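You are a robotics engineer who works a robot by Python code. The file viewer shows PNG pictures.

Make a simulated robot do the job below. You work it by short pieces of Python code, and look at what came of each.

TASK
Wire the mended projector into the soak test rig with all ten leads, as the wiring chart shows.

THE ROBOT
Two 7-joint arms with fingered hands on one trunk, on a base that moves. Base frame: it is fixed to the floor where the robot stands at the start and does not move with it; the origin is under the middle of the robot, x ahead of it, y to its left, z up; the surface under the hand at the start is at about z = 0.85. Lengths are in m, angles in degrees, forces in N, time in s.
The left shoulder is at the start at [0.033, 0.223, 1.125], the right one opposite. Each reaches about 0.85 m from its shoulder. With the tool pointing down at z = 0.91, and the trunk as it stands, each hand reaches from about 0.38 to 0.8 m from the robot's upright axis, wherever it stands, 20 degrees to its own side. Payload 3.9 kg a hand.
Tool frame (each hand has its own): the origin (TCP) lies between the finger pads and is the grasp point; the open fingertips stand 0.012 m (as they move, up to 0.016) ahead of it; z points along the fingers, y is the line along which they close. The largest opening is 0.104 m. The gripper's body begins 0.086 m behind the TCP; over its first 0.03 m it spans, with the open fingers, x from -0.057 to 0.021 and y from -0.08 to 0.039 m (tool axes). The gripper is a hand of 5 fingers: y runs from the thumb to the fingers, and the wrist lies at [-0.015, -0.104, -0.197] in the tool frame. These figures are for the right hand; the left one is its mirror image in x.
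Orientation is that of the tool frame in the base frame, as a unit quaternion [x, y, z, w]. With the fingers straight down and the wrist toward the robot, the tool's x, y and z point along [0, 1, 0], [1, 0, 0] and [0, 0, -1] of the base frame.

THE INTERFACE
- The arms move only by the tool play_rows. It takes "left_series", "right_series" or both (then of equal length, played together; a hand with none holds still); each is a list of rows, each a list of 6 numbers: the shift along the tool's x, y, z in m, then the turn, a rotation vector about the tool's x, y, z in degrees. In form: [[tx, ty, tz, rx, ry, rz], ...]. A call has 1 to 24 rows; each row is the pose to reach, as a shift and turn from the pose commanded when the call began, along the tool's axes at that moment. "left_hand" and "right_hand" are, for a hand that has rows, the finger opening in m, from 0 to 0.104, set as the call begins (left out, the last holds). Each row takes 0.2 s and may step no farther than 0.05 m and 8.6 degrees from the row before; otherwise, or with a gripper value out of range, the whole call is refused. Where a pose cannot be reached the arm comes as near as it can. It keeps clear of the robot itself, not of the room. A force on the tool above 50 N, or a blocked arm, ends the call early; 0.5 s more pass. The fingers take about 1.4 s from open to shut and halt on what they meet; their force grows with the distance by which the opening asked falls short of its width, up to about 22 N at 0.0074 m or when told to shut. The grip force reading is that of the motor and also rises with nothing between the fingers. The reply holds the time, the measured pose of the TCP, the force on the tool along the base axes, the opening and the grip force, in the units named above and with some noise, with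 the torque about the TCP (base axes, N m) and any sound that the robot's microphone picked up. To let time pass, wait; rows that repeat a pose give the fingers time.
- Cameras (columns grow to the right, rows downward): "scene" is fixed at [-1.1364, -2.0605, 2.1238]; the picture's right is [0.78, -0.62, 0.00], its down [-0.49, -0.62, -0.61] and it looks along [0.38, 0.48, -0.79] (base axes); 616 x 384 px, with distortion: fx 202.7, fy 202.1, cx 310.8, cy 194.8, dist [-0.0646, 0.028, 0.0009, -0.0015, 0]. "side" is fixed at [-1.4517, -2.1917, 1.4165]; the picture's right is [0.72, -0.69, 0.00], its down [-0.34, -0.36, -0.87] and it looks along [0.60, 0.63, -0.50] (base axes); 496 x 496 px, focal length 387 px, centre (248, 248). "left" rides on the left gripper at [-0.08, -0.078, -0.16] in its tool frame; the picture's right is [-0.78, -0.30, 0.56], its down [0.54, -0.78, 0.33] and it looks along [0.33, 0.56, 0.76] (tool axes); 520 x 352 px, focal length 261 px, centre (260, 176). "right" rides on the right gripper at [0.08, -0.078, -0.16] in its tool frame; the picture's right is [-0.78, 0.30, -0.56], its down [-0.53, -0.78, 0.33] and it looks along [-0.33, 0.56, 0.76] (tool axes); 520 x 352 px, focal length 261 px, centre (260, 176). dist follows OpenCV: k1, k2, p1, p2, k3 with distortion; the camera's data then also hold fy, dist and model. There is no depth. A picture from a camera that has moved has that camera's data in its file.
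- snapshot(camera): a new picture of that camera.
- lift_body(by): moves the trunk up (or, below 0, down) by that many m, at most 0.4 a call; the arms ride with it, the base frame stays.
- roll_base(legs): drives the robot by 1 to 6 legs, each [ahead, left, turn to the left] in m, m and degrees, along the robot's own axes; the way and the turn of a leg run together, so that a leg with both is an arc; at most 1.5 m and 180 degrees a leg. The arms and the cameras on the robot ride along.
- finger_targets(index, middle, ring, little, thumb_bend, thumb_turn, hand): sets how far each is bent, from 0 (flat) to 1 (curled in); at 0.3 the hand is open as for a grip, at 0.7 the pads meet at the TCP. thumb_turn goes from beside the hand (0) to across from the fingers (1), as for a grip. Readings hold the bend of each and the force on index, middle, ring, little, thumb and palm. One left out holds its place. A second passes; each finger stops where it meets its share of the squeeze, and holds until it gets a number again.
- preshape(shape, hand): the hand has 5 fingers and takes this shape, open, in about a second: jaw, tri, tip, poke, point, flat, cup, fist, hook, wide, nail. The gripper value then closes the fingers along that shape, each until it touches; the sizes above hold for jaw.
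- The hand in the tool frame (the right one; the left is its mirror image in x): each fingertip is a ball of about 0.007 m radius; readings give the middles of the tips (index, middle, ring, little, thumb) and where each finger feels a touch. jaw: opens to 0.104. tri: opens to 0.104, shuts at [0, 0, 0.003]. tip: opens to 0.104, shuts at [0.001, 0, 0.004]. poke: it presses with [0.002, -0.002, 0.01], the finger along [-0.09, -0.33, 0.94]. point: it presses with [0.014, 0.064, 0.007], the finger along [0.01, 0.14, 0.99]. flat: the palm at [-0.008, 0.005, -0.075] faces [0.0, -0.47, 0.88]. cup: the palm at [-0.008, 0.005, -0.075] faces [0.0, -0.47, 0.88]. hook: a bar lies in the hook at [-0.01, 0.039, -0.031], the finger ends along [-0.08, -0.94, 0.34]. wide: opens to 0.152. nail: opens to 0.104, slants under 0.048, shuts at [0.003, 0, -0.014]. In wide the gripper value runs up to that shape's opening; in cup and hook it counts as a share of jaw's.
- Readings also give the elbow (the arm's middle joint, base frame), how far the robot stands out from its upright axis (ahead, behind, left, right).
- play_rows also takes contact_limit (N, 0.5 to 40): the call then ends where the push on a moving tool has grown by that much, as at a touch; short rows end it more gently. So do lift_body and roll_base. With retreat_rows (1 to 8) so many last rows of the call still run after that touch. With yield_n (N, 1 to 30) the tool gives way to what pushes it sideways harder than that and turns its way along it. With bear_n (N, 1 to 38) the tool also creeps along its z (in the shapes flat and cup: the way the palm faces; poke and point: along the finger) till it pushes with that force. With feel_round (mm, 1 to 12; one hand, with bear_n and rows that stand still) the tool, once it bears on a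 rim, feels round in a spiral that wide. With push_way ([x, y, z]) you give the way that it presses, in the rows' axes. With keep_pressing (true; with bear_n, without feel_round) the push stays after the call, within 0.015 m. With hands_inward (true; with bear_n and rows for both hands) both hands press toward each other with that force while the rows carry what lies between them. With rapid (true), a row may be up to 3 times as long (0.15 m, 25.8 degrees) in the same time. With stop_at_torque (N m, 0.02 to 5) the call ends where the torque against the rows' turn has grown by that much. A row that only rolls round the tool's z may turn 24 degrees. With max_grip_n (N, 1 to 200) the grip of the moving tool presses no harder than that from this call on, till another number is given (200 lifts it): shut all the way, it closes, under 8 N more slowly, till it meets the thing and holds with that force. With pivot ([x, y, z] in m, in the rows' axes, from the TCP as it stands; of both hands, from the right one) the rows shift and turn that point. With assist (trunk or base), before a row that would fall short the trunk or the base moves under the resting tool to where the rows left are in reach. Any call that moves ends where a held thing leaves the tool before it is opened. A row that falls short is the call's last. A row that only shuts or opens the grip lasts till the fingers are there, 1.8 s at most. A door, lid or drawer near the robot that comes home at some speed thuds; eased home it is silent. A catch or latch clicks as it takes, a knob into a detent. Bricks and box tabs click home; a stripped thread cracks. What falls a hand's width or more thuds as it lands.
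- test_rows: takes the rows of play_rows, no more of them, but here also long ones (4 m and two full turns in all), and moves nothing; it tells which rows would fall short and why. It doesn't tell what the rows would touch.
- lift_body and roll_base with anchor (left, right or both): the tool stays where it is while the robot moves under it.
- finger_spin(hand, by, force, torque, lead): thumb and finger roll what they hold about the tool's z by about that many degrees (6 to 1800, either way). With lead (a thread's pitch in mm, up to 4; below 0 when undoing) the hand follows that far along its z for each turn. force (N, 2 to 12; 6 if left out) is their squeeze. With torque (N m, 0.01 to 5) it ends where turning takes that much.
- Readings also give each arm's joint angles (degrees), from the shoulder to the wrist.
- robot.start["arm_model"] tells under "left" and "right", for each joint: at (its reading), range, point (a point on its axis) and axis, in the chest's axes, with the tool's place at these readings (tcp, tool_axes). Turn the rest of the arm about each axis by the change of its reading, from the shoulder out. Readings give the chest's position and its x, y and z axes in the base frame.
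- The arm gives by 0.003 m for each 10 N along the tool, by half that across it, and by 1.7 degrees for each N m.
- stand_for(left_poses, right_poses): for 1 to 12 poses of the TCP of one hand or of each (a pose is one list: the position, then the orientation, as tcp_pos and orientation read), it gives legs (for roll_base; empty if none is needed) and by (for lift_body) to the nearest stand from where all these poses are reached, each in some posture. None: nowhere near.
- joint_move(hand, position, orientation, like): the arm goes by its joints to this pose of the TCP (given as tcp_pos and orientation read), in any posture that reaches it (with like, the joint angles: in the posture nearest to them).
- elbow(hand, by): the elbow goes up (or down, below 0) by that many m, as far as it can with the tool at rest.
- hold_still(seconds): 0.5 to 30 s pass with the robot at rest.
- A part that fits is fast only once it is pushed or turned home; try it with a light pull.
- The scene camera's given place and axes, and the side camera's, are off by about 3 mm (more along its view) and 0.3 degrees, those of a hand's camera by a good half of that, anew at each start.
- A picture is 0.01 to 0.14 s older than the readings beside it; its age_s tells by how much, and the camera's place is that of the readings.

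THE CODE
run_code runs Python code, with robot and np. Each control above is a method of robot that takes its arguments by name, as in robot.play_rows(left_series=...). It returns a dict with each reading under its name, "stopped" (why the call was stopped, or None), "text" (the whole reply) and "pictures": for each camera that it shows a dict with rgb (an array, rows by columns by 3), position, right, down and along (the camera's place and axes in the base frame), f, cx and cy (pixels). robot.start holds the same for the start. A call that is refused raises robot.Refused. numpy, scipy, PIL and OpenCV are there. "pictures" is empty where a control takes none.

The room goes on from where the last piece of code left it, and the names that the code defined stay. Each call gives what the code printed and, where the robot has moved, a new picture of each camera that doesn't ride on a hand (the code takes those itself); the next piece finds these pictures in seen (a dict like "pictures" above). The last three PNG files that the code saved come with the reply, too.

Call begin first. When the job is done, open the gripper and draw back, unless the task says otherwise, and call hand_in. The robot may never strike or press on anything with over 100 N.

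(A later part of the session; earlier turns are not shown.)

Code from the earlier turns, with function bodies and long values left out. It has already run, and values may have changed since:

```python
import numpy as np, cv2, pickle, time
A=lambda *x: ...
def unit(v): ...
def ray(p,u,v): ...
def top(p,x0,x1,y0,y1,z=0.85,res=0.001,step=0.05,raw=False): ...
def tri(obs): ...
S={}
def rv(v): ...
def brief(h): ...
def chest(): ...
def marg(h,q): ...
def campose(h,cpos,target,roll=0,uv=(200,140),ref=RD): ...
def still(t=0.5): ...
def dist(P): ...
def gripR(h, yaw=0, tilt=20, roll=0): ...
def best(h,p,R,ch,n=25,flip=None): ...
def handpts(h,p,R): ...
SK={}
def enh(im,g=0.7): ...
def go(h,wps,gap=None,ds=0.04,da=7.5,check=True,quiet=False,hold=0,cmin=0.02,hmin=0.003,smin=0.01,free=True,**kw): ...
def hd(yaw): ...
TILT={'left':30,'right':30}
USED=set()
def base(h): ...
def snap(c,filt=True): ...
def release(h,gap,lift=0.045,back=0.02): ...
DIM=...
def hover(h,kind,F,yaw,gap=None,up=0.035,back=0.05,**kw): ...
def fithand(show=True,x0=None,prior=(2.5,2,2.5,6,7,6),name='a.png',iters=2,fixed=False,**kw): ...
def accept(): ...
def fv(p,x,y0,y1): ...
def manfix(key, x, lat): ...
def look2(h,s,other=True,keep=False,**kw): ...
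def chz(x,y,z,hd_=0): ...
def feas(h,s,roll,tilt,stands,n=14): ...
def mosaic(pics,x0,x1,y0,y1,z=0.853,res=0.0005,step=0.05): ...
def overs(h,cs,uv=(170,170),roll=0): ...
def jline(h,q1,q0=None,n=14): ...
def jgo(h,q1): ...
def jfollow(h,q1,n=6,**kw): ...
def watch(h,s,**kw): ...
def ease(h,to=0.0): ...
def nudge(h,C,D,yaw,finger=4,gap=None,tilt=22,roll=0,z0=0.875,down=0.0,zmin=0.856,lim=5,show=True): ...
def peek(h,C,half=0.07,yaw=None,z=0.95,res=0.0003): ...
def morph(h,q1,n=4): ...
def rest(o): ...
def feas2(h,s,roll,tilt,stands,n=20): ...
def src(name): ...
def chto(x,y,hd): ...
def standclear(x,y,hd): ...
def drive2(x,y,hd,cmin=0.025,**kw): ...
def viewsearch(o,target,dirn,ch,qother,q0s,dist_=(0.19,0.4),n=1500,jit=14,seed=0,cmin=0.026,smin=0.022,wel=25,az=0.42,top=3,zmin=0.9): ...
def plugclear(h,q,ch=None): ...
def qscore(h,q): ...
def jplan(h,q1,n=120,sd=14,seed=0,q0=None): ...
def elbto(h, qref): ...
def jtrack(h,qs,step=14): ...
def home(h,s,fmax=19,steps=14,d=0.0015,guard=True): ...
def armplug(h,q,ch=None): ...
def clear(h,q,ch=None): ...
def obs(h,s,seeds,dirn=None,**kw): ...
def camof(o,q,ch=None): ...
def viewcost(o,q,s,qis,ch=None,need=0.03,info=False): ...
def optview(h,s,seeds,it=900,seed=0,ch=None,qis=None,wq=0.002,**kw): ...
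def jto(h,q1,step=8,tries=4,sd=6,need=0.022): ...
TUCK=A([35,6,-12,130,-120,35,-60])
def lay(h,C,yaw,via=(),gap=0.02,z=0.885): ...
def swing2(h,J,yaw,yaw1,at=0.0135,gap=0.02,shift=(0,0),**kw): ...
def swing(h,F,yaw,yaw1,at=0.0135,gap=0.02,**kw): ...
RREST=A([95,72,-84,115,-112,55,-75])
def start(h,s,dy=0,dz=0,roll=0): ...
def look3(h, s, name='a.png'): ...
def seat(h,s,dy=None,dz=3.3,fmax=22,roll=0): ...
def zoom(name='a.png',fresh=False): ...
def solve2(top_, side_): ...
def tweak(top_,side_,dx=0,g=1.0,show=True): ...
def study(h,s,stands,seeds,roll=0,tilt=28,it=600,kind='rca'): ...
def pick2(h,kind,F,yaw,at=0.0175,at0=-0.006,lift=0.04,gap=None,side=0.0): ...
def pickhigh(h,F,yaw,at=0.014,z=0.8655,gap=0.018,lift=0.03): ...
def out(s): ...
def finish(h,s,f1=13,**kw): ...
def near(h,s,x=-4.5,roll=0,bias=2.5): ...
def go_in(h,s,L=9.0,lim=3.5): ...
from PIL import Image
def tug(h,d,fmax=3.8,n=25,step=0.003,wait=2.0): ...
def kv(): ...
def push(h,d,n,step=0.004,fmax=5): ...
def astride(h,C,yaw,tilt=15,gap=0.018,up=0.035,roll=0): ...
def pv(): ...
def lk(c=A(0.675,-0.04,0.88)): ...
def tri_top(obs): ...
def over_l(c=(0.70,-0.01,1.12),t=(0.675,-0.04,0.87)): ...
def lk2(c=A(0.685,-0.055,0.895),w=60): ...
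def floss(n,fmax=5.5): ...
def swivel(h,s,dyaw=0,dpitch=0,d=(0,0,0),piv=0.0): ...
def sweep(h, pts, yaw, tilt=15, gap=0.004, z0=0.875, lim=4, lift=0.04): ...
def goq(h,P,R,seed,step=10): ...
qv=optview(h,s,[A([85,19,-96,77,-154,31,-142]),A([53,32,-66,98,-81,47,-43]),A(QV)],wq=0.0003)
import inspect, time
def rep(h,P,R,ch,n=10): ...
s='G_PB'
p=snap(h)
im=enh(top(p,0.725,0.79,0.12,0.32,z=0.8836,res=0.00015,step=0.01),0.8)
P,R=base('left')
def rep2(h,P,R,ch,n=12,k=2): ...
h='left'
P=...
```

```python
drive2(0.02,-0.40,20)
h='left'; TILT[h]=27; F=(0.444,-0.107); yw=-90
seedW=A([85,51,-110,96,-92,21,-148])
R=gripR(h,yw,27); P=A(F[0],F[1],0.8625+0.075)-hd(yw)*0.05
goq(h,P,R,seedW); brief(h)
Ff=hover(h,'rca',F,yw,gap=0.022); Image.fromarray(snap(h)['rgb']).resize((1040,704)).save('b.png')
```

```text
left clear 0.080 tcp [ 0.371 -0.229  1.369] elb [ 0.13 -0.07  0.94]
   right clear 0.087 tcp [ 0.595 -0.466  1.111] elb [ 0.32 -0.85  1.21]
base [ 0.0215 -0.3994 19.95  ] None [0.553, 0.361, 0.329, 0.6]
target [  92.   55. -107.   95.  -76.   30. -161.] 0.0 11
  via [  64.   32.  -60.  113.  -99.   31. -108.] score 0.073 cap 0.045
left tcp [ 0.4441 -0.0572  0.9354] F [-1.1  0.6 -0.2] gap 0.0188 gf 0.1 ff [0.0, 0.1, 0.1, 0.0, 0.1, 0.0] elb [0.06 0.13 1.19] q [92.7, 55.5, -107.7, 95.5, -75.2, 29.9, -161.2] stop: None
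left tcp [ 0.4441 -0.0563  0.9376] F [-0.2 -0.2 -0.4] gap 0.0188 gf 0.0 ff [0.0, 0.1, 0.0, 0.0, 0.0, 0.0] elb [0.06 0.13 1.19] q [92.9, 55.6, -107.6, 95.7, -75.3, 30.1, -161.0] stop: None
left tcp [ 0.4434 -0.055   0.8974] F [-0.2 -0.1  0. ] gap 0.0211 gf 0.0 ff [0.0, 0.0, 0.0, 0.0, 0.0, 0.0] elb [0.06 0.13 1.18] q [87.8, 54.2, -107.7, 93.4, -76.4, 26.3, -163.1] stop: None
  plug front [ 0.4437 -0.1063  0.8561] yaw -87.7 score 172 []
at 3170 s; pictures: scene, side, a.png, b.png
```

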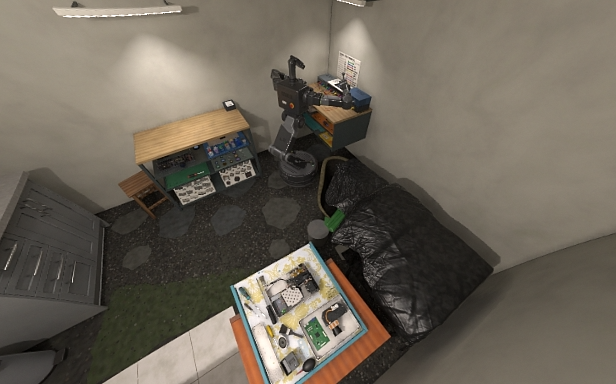

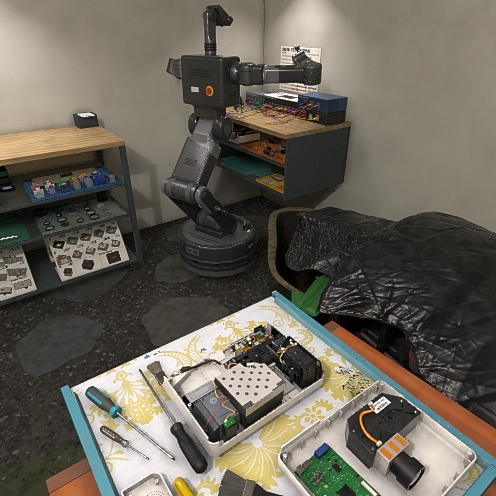

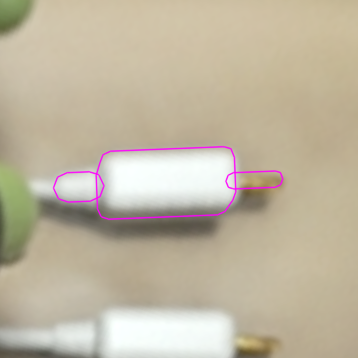

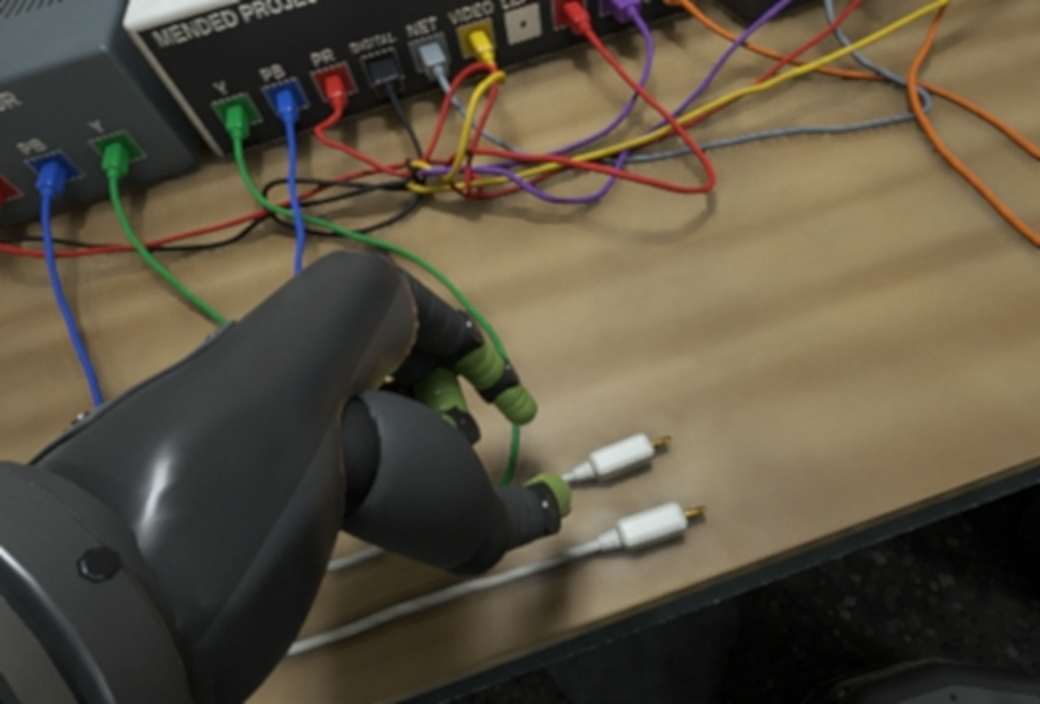

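```python
FW=Ff
go(h,[(A(0.444,-0.05,0.93),gripR(h,-88,27)),(A(0.444,0.10,0.95),gripR(h,-60,27))],quiet=True); still(); p=snap(h); brief(h)
Image.fromarray(p['rgb']).resize((1040,704)).save('b.png'); mosaic([p],0.36,0.80,-0.25,0.36).save('a.png')
```

```text
left tcp [0.4428 0.1    0.951 ] F [ 0.2 -0.1  0.9] gap 0.0212 gf 0.1 ff [0.0, 0.0, 0.0, 0.0, 0.0, 0.1] elb [0.01 0.14 1.21] q [98.9, 64.2, -113.7, 89.8, -91.2, 28.5, -133.4] stop: None
at 3172 s; pictures: scene, side, b.png, a.png
```

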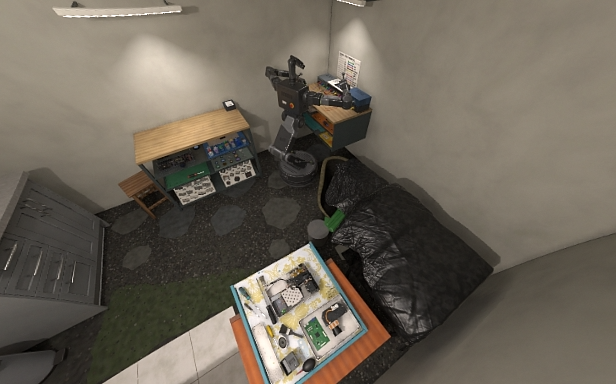

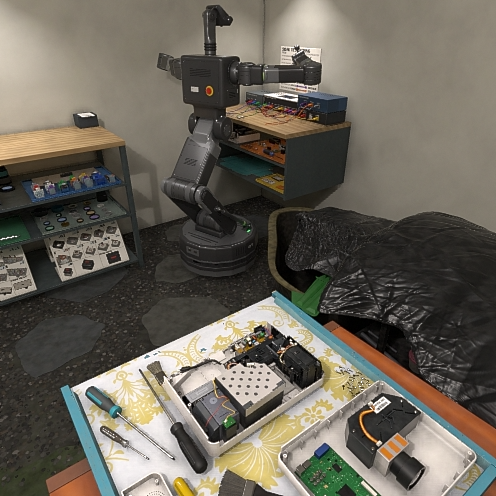

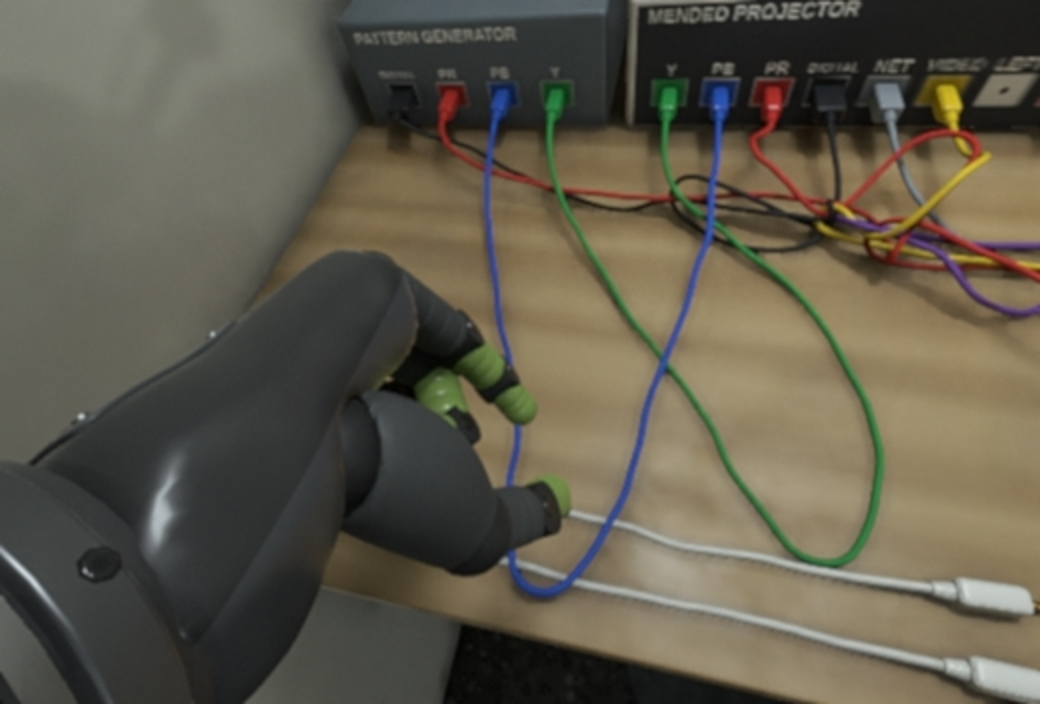

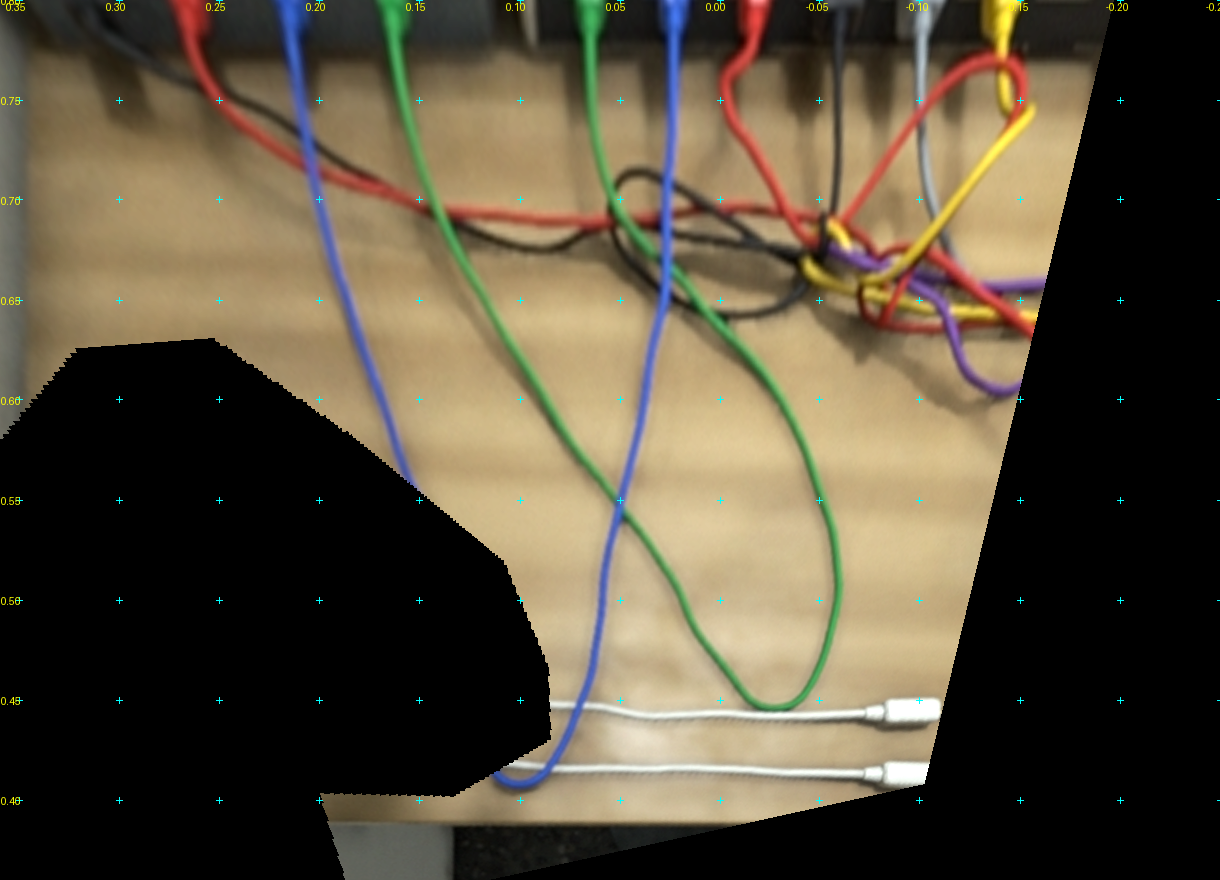

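```python
import types
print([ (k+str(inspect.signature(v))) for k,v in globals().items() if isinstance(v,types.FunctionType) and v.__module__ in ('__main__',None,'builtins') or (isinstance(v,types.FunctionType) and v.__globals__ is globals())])
print({k:v.round(4) for k,v in SK.items() if k[0] in 'DT'})
```

```text
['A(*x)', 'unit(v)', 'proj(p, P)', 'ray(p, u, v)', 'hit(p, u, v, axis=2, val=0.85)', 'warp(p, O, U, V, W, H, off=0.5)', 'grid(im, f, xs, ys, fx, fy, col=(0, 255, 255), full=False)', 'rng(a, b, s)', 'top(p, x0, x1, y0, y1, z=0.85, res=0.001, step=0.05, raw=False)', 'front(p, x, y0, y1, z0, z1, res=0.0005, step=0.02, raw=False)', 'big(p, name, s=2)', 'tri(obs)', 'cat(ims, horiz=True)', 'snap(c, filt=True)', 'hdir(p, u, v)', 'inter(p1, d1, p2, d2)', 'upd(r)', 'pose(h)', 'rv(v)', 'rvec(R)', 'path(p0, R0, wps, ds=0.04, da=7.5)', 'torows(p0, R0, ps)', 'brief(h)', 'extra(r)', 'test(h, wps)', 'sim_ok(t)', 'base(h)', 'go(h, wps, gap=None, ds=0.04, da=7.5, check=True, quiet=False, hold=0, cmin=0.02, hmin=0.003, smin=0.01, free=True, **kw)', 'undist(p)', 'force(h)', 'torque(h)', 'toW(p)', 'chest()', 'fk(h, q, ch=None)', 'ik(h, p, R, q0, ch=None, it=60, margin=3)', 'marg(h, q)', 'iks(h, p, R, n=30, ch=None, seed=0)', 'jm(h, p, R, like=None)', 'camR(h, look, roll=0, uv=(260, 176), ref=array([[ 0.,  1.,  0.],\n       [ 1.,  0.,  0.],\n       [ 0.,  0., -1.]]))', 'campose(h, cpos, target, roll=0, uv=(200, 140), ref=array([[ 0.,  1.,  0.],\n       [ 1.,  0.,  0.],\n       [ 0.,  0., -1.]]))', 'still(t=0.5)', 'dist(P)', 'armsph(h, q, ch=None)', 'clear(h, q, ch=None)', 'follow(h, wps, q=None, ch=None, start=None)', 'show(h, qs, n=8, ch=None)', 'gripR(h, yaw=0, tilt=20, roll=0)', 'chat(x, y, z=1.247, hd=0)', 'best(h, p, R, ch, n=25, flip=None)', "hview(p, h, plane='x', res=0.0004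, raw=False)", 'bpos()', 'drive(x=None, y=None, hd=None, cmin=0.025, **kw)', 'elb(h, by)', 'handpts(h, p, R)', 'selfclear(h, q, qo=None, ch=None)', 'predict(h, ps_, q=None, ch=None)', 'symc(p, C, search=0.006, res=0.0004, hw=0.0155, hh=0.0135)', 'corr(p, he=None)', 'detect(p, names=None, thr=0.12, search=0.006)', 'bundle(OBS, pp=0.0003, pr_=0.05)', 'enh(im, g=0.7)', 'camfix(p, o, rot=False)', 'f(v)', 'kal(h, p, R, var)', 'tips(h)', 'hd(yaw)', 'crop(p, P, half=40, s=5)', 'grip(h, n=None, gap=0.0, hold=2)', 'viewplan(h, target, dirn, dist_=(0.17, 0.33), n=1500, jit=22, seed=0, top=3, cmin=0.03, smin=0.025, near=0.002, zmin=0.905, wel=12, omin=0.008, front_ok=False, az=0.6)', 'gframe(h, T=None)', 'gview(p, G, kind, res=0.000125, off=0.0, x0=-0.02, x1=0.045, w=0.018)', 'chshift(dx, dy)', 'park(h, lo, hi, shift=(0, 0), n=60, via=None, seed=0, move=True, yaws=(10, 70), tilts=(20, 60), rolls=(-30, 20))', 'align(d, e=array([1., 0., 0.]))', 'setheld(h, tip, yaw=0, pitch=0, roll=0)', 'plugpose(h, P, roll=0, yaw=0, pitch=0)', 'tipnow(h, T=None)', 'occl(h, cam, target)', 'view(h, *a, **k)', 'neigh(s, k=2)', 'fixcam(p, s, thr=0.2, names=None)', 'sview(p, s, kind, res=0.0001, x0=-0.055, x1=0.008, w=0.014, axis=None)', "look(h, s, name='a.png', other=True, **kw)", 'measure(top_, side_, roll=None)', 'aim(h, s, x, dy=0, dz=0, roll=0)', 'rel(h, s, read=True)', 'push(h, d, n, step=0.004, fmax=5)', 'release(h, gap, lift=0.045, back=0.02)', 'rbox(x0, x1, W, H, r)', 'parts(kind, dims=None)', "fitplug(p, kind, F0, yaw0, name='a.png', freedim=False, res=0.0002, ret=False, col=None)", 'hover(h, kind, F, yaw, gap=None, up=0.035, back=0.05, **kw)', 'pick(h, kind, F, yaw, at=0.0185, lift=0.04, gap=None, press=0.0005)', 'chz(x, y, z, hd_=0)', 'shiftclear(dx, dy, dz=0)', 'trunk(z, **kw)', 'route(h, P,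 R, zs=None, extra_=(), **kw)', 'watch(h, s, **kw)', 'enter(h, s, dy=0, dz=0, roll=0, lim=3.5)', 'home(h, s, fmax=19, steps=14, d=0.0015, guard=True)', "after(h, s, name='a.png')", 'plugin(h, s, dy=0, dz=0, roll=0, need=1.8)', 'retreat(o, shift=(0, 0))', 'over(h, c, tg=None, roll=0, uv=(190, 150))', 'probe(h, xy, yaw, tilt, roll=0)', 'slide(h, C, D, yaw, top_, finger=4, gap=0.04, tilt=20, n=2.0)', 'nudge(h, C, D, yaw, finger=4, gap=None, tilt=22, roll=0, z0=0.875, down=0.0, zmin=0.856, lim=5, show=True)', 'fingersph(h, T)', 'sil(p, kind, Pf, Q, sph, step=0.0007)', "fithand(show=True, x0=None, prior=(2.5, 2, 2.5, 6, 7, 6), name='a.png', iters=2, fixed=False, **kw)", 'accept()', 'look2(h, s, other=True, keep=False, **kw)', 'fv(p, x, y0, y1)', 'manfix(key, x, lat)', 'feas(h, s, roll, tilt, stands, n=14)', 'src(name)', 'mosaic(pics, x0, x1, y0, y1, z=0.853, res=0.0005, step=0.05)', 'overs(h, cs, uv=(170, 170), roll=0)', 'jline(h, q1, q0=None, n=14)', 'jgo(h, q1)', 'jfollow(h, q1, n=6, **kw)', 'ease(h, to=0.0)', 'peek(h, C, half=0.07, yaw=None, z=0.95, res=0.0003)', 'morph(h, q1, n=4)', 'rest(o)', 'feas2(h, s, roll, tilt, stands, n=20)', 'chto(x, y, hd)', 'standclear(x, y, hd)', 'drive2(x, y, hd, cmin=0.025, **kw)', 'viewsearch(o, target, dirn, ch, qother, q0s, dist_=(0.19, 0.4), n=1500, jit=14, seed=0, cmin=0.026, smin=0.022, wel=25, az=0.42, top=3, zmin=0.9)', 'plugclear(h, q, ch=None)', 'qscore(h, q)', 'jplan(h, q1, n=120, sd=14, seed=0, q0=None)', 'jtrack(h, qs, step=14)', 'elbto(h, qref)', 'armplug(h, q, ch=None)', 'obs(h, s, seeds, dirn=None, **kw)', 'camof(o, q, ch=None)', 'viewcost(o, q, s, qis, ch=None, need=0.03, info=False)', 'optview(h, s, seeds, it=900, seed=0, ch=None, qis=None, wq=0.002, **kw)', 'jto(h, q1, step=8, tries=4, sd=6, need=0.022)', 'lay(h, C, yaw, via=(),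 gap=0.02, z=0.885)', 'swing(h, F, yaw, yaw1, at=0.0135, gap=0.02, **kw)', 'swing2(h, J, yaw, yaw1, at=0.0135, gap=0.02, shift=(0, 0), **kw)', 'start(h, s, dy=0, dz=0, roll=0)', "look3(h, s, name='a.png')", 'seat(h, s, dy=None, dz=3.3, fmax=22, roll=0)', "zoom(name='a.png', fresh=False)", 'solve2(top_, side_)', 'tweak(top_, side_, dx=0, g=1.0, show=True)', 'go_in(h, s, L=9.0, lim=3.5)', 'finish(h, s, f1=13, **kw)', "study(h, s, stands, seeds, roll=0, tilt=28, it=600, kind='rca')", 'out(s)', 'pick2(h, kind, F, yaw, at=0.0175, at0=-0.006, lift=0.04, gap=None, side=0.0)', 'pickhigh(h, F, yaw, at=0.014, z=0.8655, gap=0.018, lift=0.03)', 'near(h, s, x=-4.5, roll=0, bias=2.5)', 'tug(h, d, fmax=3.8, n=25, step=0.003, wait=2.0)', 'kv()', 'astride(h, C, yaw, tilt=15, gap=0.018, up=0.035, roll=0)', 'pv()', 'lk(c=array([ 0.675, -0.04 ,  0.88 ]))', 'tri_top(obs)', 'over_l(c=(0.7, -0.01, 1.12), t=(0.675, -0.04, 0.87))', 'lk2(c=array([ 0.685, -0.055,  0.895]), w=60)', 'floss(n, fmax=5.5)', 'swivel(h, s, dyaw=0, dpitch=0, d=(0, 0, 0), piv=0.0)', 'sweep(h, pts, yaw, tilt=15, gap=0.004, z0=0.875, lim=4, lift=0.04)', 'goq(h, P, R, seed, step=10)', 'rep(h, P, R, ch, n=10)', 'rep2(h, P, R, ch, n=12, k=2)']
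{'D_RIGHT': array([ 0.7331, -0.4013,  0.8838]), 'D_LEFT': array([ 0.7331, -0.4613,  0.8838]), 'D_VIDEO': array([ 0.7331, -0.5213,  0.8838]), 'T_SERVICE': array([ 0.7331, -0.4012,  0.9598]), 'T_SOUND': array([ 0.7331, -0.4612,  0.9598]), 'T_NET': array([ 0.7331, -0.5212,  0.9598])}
at 3172 s; pictures: none, as the robot has not moved
```

```python
go('left',(A(0.444,0.0,0.96),gripR('left',-75,27)),quiet=True)
tg=A(0.68,-0.46,0.90); DP=[]
for c,uv in [((0.42,-0.52,1.10),(190,130)),((0.47,-0.34,1.10),(190,130)),((0.50,-0.70,1.04),(190,130))]:
    P,R=campose('right',A(c),tg,uv=uv); qs=best('right',P,R,chest(),14)
    q0=A(S['right_joint angles']); qs=[q for q in qs if qscore('right',q)>0.025]
    if not qs: print('no pose',c); continue
    q=min(qs,key=lambda q:np.abs(q-q0).sum()-2*marg('right',q)); print(c,q.round(),P.round(3))
    jto('right',q,step=12); still(); DP.append(snap('right'))
for p,n in zip(DP,'abc'): Image.fromarray(p['rgb']).resize((1560,1056),Image.BICUBIC).save(n+'.png')
```

```text
(0.42, -0.52, 1.1) [  89.   84. -106.  131. -158.   53.  -90.] [ 0.549 -0.562  0.96 ]
  via [  92.   78.  -95.  123. -135.   54.  -83.] score 0.081 cap 0.045
right tcp [ 0.5501 -0.5617  0.96  ] F [-0.2  1.1 -0.3] gap 0.0188 gf 0.1 ff [0.0, 0.0, 0.0, 0.0, 0.0, 0.0] elb [ 0.27 -0.89  1.18] q [79.6, 83.9, -95.2, 130.8, -156.3, 53.7, -92.2] stop: None
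(0.47, -0.34, 1.1) [  99.   42. -106.  117. -133.  105.  -80.] [ 0.548 -0.479  0.987]
  via [  89.   63. -101.  124. -145.   80.  -86.] score 0.067 cap 0.045
right tcp [ 0.5488 -0.4772  0.9919] F [-0.2 -0.6  0.4] gap 0.0188 gf 0.1 ff [0.0, 0.0, 0.0, 0.0, 0.0, 0.1] elb [ 0.42 -0.71  1.23] q [98.0, 41.8, -105.1, 117.1, -133.6, 106.1, -80.2] stop: None
no pose (0.5, -0.7, 1.04)
at 3186 s; pictures: scene, side, a.png, b.png
```

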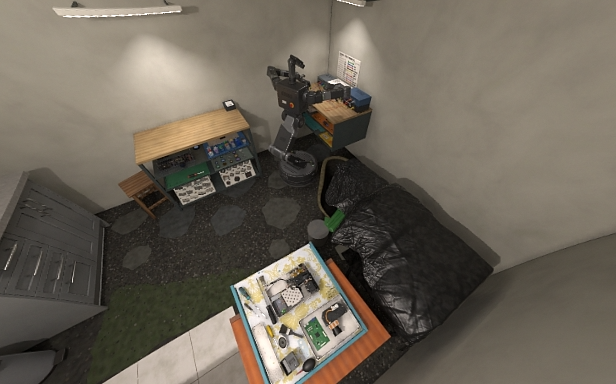

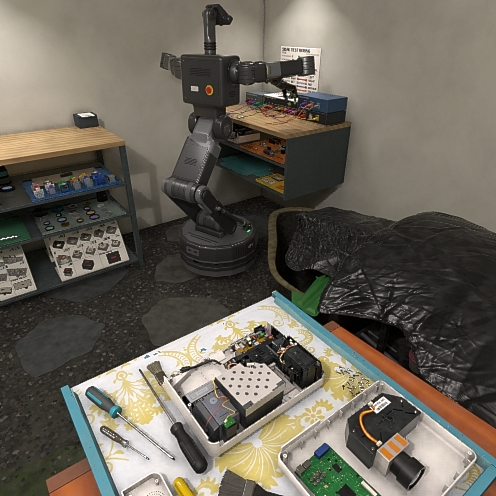

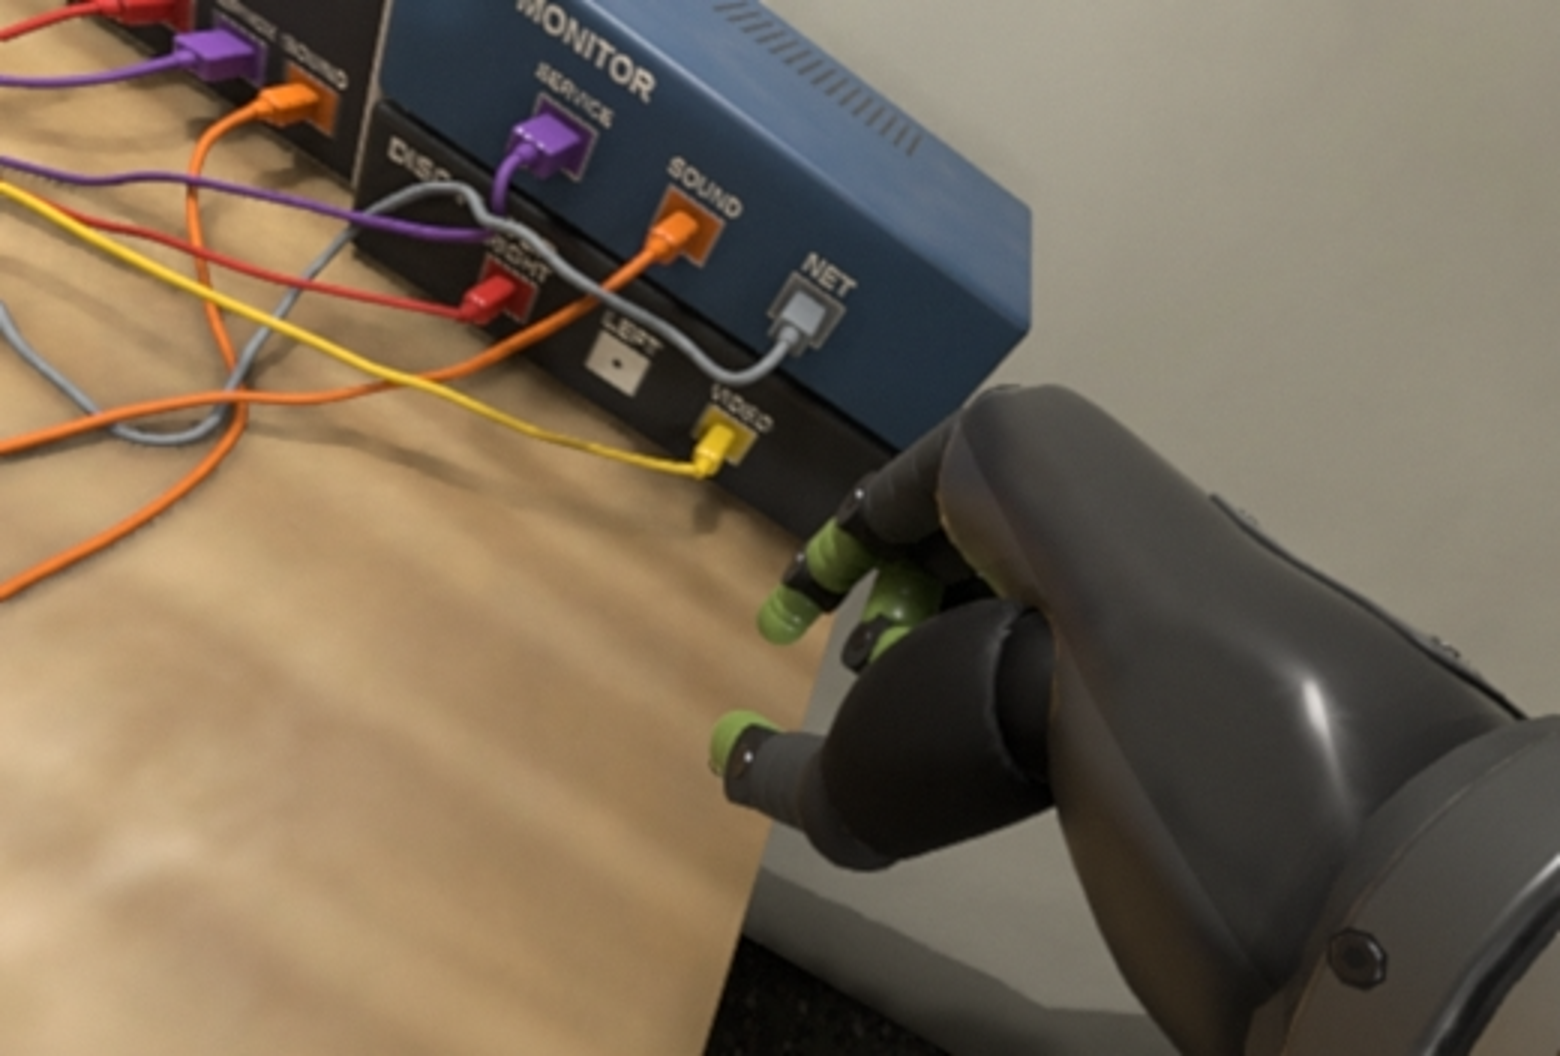

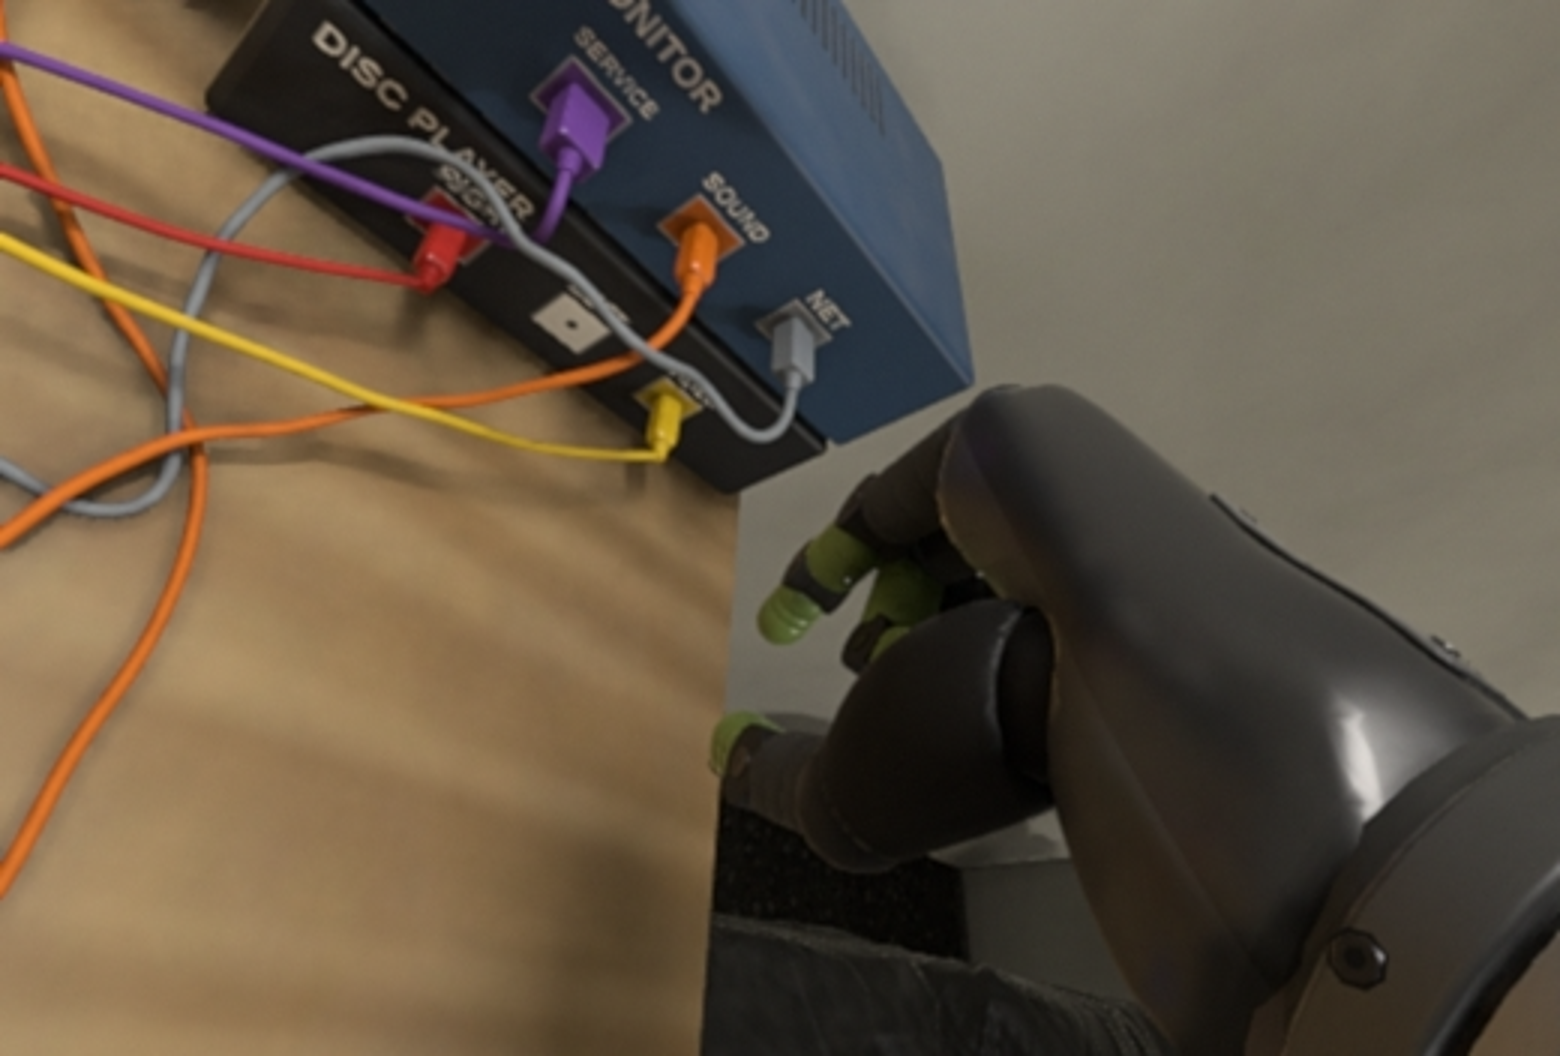

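```python
def tripoly(pa,La,pb,Lb,k=3):
    Lb=A(Lb); t=np.linspace(0,len(Lb)-1,400); Db=np.c_[np.interp(t,range(len(Lb)),Lb[:,0]),np.interp(t,range(len(Lb)),Lb[:,1])]
    Rb=np.array([unit(ray(pb,u/k,v/k)) for u,v in Db]); out=[]
    for u,v in La:
        a=unit(ray(pa,u/k,v/k)); w=pb['position']-pa['position']; n=np.cross(a,Rb); d=(n@w)/np.linalg.norm(n,axis=1)
        idx=[i for i in range(len(d)-1) if d[i]*d[i+1]<=0] or [int(np.argmin(abs(d)))]
        o=[]
        for i in idx:
            M=np.c_[a,-Rb[i]]; s_=np.linalg.lstsq(M,w,rcond=None)[0]; o.append((pa['position']+a*s_[0]).round(3))
        out.append(o); print((u,v),o,'%.4f'%abs(d[idx[0]]))
    return out
YA=[(700,472),(640,460),(530,432),(430,388),(340,357),(250,313),(150,268)]; YB=[(660,457),(600,455),(510,443),(400,407),(320,378),(220,337),(110,293),(0,240)]
OA=[(650,255),(590,300),(520,342),(460,370),(390,385),(320,397),(240,397)]; OB=[(692,295),(665,335),(620,365),(540,385),(450,400),(370,408),(280,428),(195,435),(100,470)]
GA=[(790,340),(765,370),(730,380),(690,345),(640,315),(590,290),(540,245),(490,218),(450,188),(400,197),(360,225),(300,280),(250,350)]; GB=[(793,390),(785,425),(760,437),(725,410),(690,375),(640,345),(570,275),(520,240),(490,185),(440,150),(380,145),(310,160),(250,200),(205,270),(180,360),(170,450)]
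for n,a,b in (('Y',YA,YB),('O',OA,OB),('G',GA,GB)): print(n); tripoly(DP[0],a,DP[1],b)
print(tri([(DP[0],617/3,363/3),(DP[1],571/3,323/3)]))
```

```text
Y
(700, 472) [array([ 0.697, -0.521,  0.886])] 0.0001
(640, 460) [array([ 0.682, -0.497,  0.886])] 0.0003
(530, 432) [array([ 0.66 , -0.457,  0.885])] 0.0002
(430, 388) [array([ 0.643, -0.422,  0.892])] 0.0002
(340, 357) [array([ 0.639, -0.389,  0.884])] 0.0001
(250, 313) [array([ 0.63 , -0.36 ,  0.887])] 0.0001
(150, 268) [array([ 0.627, -0.326,  0.884])] 0.0000
O
(650, 255) [array([ 0.695, -0.461,  0.961])] 0.0001
(590, 300) [array([ 0.67 , -0.454,  0.945])] 0.0001
(520, 342) [array([ 0.66, -0.44,  0.92])] 0.0000
(460, 370) [array([ 0.654, -0.425,  0.898])] 0.0001
(390, 385) [array([ 0.643, -0.407,  0.881])] 0.0003
(320, 397) [array([ 0.63, -0.39,  0.87])] 0.0002
(240, 397) [array([ 0.615, -0.372,  0.865])] 0.0002
G
(790, 340) [array([ 0.698, -0.522,  0.963])] 0.0019
(765, 370) [array([ 0.678, -0.52 ,  0.958])] 0.0002
(730, 380) [array([ 0.681, -0.511,  0.944])] 0.0000
(690, 345) [array([ 0.663, -0.494,  0.957])] 0.0001
(640, 315) [array([ 0.674, -0.472,  0.949])] 0.0002
(590, 290) [array([ 0.673, -0.452,  0.947])] 0.0001
(540, 245) [array([ 0.655, -0.436,  0.961])] 0.0000
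(490, 218) [array([ 0.674, -0.41 ,  0.948]), array([ 0.694, -0.401,  0.935]), array([ 0.72, -0.39,  0.92])] 0.0002
(450, 188) [array([ 0.704, -0.379,  0.931])] 0.0000
(400, 197) [array([ 0.699, -0.363,  0.917])] 0.0004
(360, 225) [array([ 0.694, -0.353,  0.898])] 0.0007
(300, 280) [array([ 0.67 , -0.349,  0.877])] 0.0008
(250, 350) [array([ 0.638, -0.356,  0.863])] 0.0001
(array([ 0.732 , -0.4613,  0.886 ]), [array([-0.1,  0.1]), array([ 0.1, -0.1])])
at 3186 s; pictures: none, as the robot has not moved
```

```python
for t in (27,35,40,45,50):
    P_,r_=handpts('left',A(0.5,0,0.8625),gripR('left',0,t)); lo=P_[:,2]-r_-0.8505; i=np.argsort(lo)[:4]; print(t,(lo[i]*1000).round(1),((P_[i]-A(0.5,0,0.8625))*1000).round().tolist())
s='D_LEFT'
def pc(h,P,R):
    P_,r_=handpts(h,P,R); return (dist(P_)-r_).min()
for hh in ('left','right'):
  for t in (35,42):
    for ro in ((0,15,30) if hh=='left' else (0,)):
      for st in ([(0.10,-0.42,0),(0.17,-0.42,0),(0.10,-0.42,-15),(0.17,-0.42,20)] if hh=='left' else [(0.105,-0.40,10)]):
        ch=chz(st[0],st[1],1.196,st[2]); R=gripR(hh,0,t,ro); P=SK[s]+A(-0.02,0,0.005)
        qs=best(hh,P,R,ch,8,1)
        if not qs: print(hh,t,ro,st,'none'); continue
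        q=max(qs,key=lambda q:min(marg(hh,q)/400,clear(hh,q,ch)))
        print(hh,t,ro,st,q.round(),'m%.0f c%.3f plug %.3f hand %.3f'%(marg(hh,q),clear(hh,q,ch),plugclear(hh,q,ch),pc(hh,P,R)))
```

```text
27 [ 2.3  2.3 18.3 23.4] [[1.0, 15.0, -3.0], [1.0, -15.0, -3.0], [-60.0, 25.0, 14.0], [-32.0, 20.0, 19.0]]
35 [ 2.5  2.5  9.8 18.7] [[2.0, 15.0, -2.0], [2.0, -15.0, -2.0], [-61.0, 25.0, 6.0], [-35.0, 20.0, 15.0]]
40 [ 2.7  2.7  4.4 15.7] [[2.0, 15.0, -2.0], [2.0, -15.0, -2.0], [-62.0, 25.0, 0.0], [-36.0, 20.0, 12.0]]
45 [-0.9  2.9  2.9 12.5] [[-62.0, 25.0, -5.0], [2.0, 15.0, -2.0], [2.0, -15.0, -2.0], [-37.0, 20.0, 8.0]]
50 [-6.3  3.1  3.1  9.2] [[-61.0, 25.0, -10.0], [2.0, 15.0, -2.0], [2.0, -15.0, -2.0], [-37.0, 20.0, 5.0]]
left 35 0 (0.1, -0.42, 0) none
left 35 0 (0.17, -0.42, 0) [  84.  -14. -111.   61. -124.  103.    1.] m9 c0.045 plug -0.011 hand 0.010
left 35 0 (0.1, -0.42, -15) [  93.   -2. -126.   61. -108.   92.    4.] m21 c0.045 plug -0.011 hand 0.010
left 35 0 (0.17, -0.42, 20) none
left 35 15 (0.1, -0.42, 0) [  79.   -9.  -96.   52. -134.   90.   -8.] m14 c0.045 plug -0.019 hand 0.010
left 35 15 (0.17, -0.42, 0) [  86.   -5. -107.   73. -123.   94.    9.] m18 c0.045 plug -0.019 hand 0.010
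left 35 15 (0.1, -0.42, -15) [  90.   10. -113.   73. -118.   89.   10.] m26 c0.045 plug -0.019 hand 0.010
left 35 15 (0.17, -0.42, 20) none
left 35 30 (0.1, -0.42, 0) [  78.    0.  -92.   64. -131.   82.   -1.] m23 c0.045 plug -0.019 hand 0.010
left 35 30 (0.17, -0.42, 0) [  77.    5.  -93.   83. -134.   91.   10.] m24 c0.045 plug -0.019 hand 0.010
left 35 30 (0.1, -0.42, -15) [  90.   20. -109.   82. -119.   78.   16.] m37 c0.045 plug -0.019 hand 0.010
left 35 30 (0.17, -0.42, 20) [  77.  -19.  -96.   62. -132.   81.   -3.] m4 c0.045 plug -0.019 hand 0.010
left 42 0 (0.1, -0.42, 0) [  76.  -19. -101.   41. -146.   96.  -10.] m4 c0.052 plug -0.011 hand 0.010
left 42 0 (0.17, -0.42, 0) [  78.  -12. -105.   64. -139.  108.    4.] m7 c0.052 plug -0.011 hand 0.010
left 42 0 (0.1, -0.42, -15) [  94.   -3. -130.   64. -110.   92.   13.] m17 c0.052 plug -0.011 hand 0.010
left 42 0 (0.17, -0.42, 20) none
left 42 15 (0.1, -0.42, 0) [  75.   -8.  -92.   56. -146.   93.   -2.] m15 c0.053 plug -0.017 hand 0.010
left 42 15 (0.17, -0.42, 0) [  77.   -4.  -98.   75. -141.  102.   10.] m13 c0.053 plug -0.017 hand 0.010
left 42 15 (0.1, -0.42, -15) [  88.   10. -111.   75. -125.   92.   17.] m23 c0.054 plug -0.017 hand 0.010
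left 42 15 (0.17, -0.42, 20) none
left 42 30 (0.1, -0.42, 0) [  77.    0.  -93.   67. -139.   83.    7.] m23 c0.054 plug -0.018 hand 0.010
left 42 30 (0.17, -0.42, 0) [  75.    5.  -94.   85. -141.   93.   17.] m22 c0.053 plug -0.018 hand 0.010
left 42 30 (0.1, -0.42, -15) [  86.   19. -107.   84. -128.   82.   23.] m33 c0.053 plug -0.019 hand 0.010
left 42 30 (0.17, -0.42, 20) [  66.  -19.  -86.   65. -153.   88.   -3.] m4 c0.053 plug -0.019 hand 0.010
right 35 0 (0.105, -0.4, 10) [  95.   10. -125.   77. -116.   91.    6.] m22 c0.045 plug -0.011 hand 0.010
right 42 0 (0.105, -0.4, 10) [  95.    9. -128.   80. -120.   91.   15.] m19 c0.052 plug -0.011 hand 0.010
at 3186 s; pictures: none, as the robot has not moved
```

```python
def boxd(P,c,hs):
    d=np.abs(P-A(c))-A(hs); return np.linalg.norm(np.maximum(d,0),axis=1)+np.minimum(d.max(1),0)
def real(hh,P,R):
    P_,r_=handpts(hh,P,R); o={}
    for k,(L,w,hz) in {'T_SOUND':(0.027,0.0065,0.0065),'T_SERVICE':(0.027,0.009,0.009),'T_NET':(0.027,0.008,0.007),'D_RIGHT':(0.027,0.0065,0.0065),'D_VIDEO':(0.027,0.0065,0.0065)}.items():
        d=boxd(P_,SK[k]-A(L/2,0,0),(L/2,w,hz))-r_; d2=boxd(P_,SK[k]-A(L+0.005,0,0),(0.005,0.003,0.003))-r_; o[k]=(round(d.min()*1000),round(d2.min()*1000))
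    return o
for t in (27,32,35,38,42):
    for ro in (0,-10): print(t,ro,real('left',SK[s]+A(-0.020,0,0.005),gripR('left',0,t,ro)))
print(DIM)
CAMZ=0.90
o=study('left','D_LEFT',[(0.12,-0.42,-15),(0.17,-0.42,-15)],[A([21,-9,-15,90,-146,20,3]),A([40,30,-40,90,-120,20,0]),A(qv)],tilt=38,it=600)
```

```text
27 0 {'T_SOUND': (19, 17), 'T_SERVICE': (15, 15), 'T_NET': (17, 17), 'D_RIGHT': (28, 33), 'D_VIDEO': (31, 36)}
27 -10 {'T_SOUND': (12, 9), 'T_SERVICE': (23, 29), 'T_NET': (9, 4), 'D_RIGHT': (31, 36), 'D_VIDEO': (32, 35)}
32 0 {'T_SOUND': (24, 20), 'T_SERVICE': (20, 18), 'T_NET': (22, 20), 'D_RIGHT': (28, 32), 'D_VIDEO': (31, 36)}
32 -10 {'T_SOUND': (17, 12), 'T_SERVICE': (25, 30), 'T_NET': (16, 10), 'D_RIGHT': (31, 36), 'D_VIDEO': (32, 34)}
35 0 {'T_SOUND': (27, 22), 'T_SERVICE': (23, 20), 'T_NET': (25, 22), 'D_RIGHT': (27, 31), 'D_VIDEO': (31, 36)}
35 -10 {'T_SOUND': (21, 15), 'T_SERVICE': (25, 31), 'T_NET': (20, 13), 'D_RIGHT': (31, 36), 'D_VIDEO': (32, 33)}
38 0 {'T_SOUND': (30, 24), 'T_SERVICE': (26, 22), 'T_NET': (27, 24), 'D_RIGHT': (27, 30), 'D_VIDEO': (31, 36)}
38 -10 {'T_SOUND': (25, 18), 'T_SERVICE': (26, 32), 'T_NET': (24, 17), 'D_RIGHT': (31, 36), 'D_VIDEO': (32, 33)}
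42 0 {'T_SOUND': (33, 28), 'T_SERVICE': (30, 26), 'T_NET': (30, 28), 'D_RIGHT': (27, 29), 'D_VIDEO': (31, 36)}
42 -10 {'T_SOUND': (29, 22), 'T_SERVICE': (28, 34), 'T_NET': (29, 22), 'D_RIGHT': (31, 36), 'D_VIDEO': (32, 32)}
{'jack': (0.0265, 0.011, 0.011, 0.013, 0.0035, 0.0035), 'rca': (0.0265, 0.0112, 0.0112, 0.0103, 0.0032, 0.0032), 'net': (0.0265, 0.0145, 0.0115, 0.013, 0.0117, 0.008), 'usb': (0.0275, 0.016, 0.0105, 0.009, 0.012, 0.0048), 'hdmi': (0.027, 0.0195, 0.0105, 0.009, 0.014, 0.0048)}
(0.12, -0.42, -15) no reach
(0.17, -0.42, -15) no reach
at 3186 s; pictures: none, as the robot has not moved
```

```python
CAMZ=0.90
o=study('left','D_LEFT',[(0.12,-0.42,1.196,-15),(0.18,-0.42,1.196,-15)],[A([21,-9,-15,90,-146,20,3]),A([40,40,-40,100,-120,20,0]),A(qv)],tilt=36,it=600)
```

```text
(0.12, -0.42, 1.196, -15) [  97.   -2. -129.   74. -104.   94.   16.] marg 18 17 e 0.0000 clear 0.042
   cost 7.20 pen 0.01 D 0.34 el 11 az 23 uv [448.  43.] cl [0.07  0.03  0.042 0.073 0.047] q [  28.   -3.   -4.   87. -131.   39.   -2.] cam [ 0.589 -0.771  0.947]
   cost 7.31 pen 0.00 D 0.35 el 11 az 19 uv [458.  50.] cl [0.071 0.032 0.057 0.074 0.05 ] q [  38.   19.  -32.   82. -120.   20.   14.] cam [ 0.609 -0.787  0.95 ]
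   cost 9.22 pen 0.00 D 0.38 el 11 az 20 uv [323.  65.] cl [0.105 0.056 0.04  0.082 0.055] q [ 63.  41. -74.  84. -37.  16. -23.] cam [ 0.595 -0.807  0.955]
(0.18, -0.42, 1.196, -15) [ 100.   -3. -130.   86. -100.   96.   27.] marg 17 16 e 0.0000 clear 0.042
   cost 7.20 pen 0.05 D 0.34 el 10 az 22 uv [450.  38.] cl [0.074 0.042 0.036 0.083 0.047] q [  18.    8.  -11.  101. -119.   30.   -8.] cam [ 0.594 -0.775  0.947]
   cost 7.21 pen 0.00 D 0.35 el 10 az 19 uv [456.  43.] cl [0.074 0.037 0.05  0.082 0.047] q [  25.   22.  -25.   96. -107.   17.   -6.] cam [ 0.614 -0.787  0.947]
   cost 7.86 pen 0.12 D 0.34 el 17 az 24 uv [80. 66.] cl [0.105 0.055 0.031 0.164 0.081] q [ 60.  42. -63.  83. -22.  43.  19.] cam [ 0.59  -0.754  0.981]
at 3186 s; pictures: none, as the robot has not moved
```

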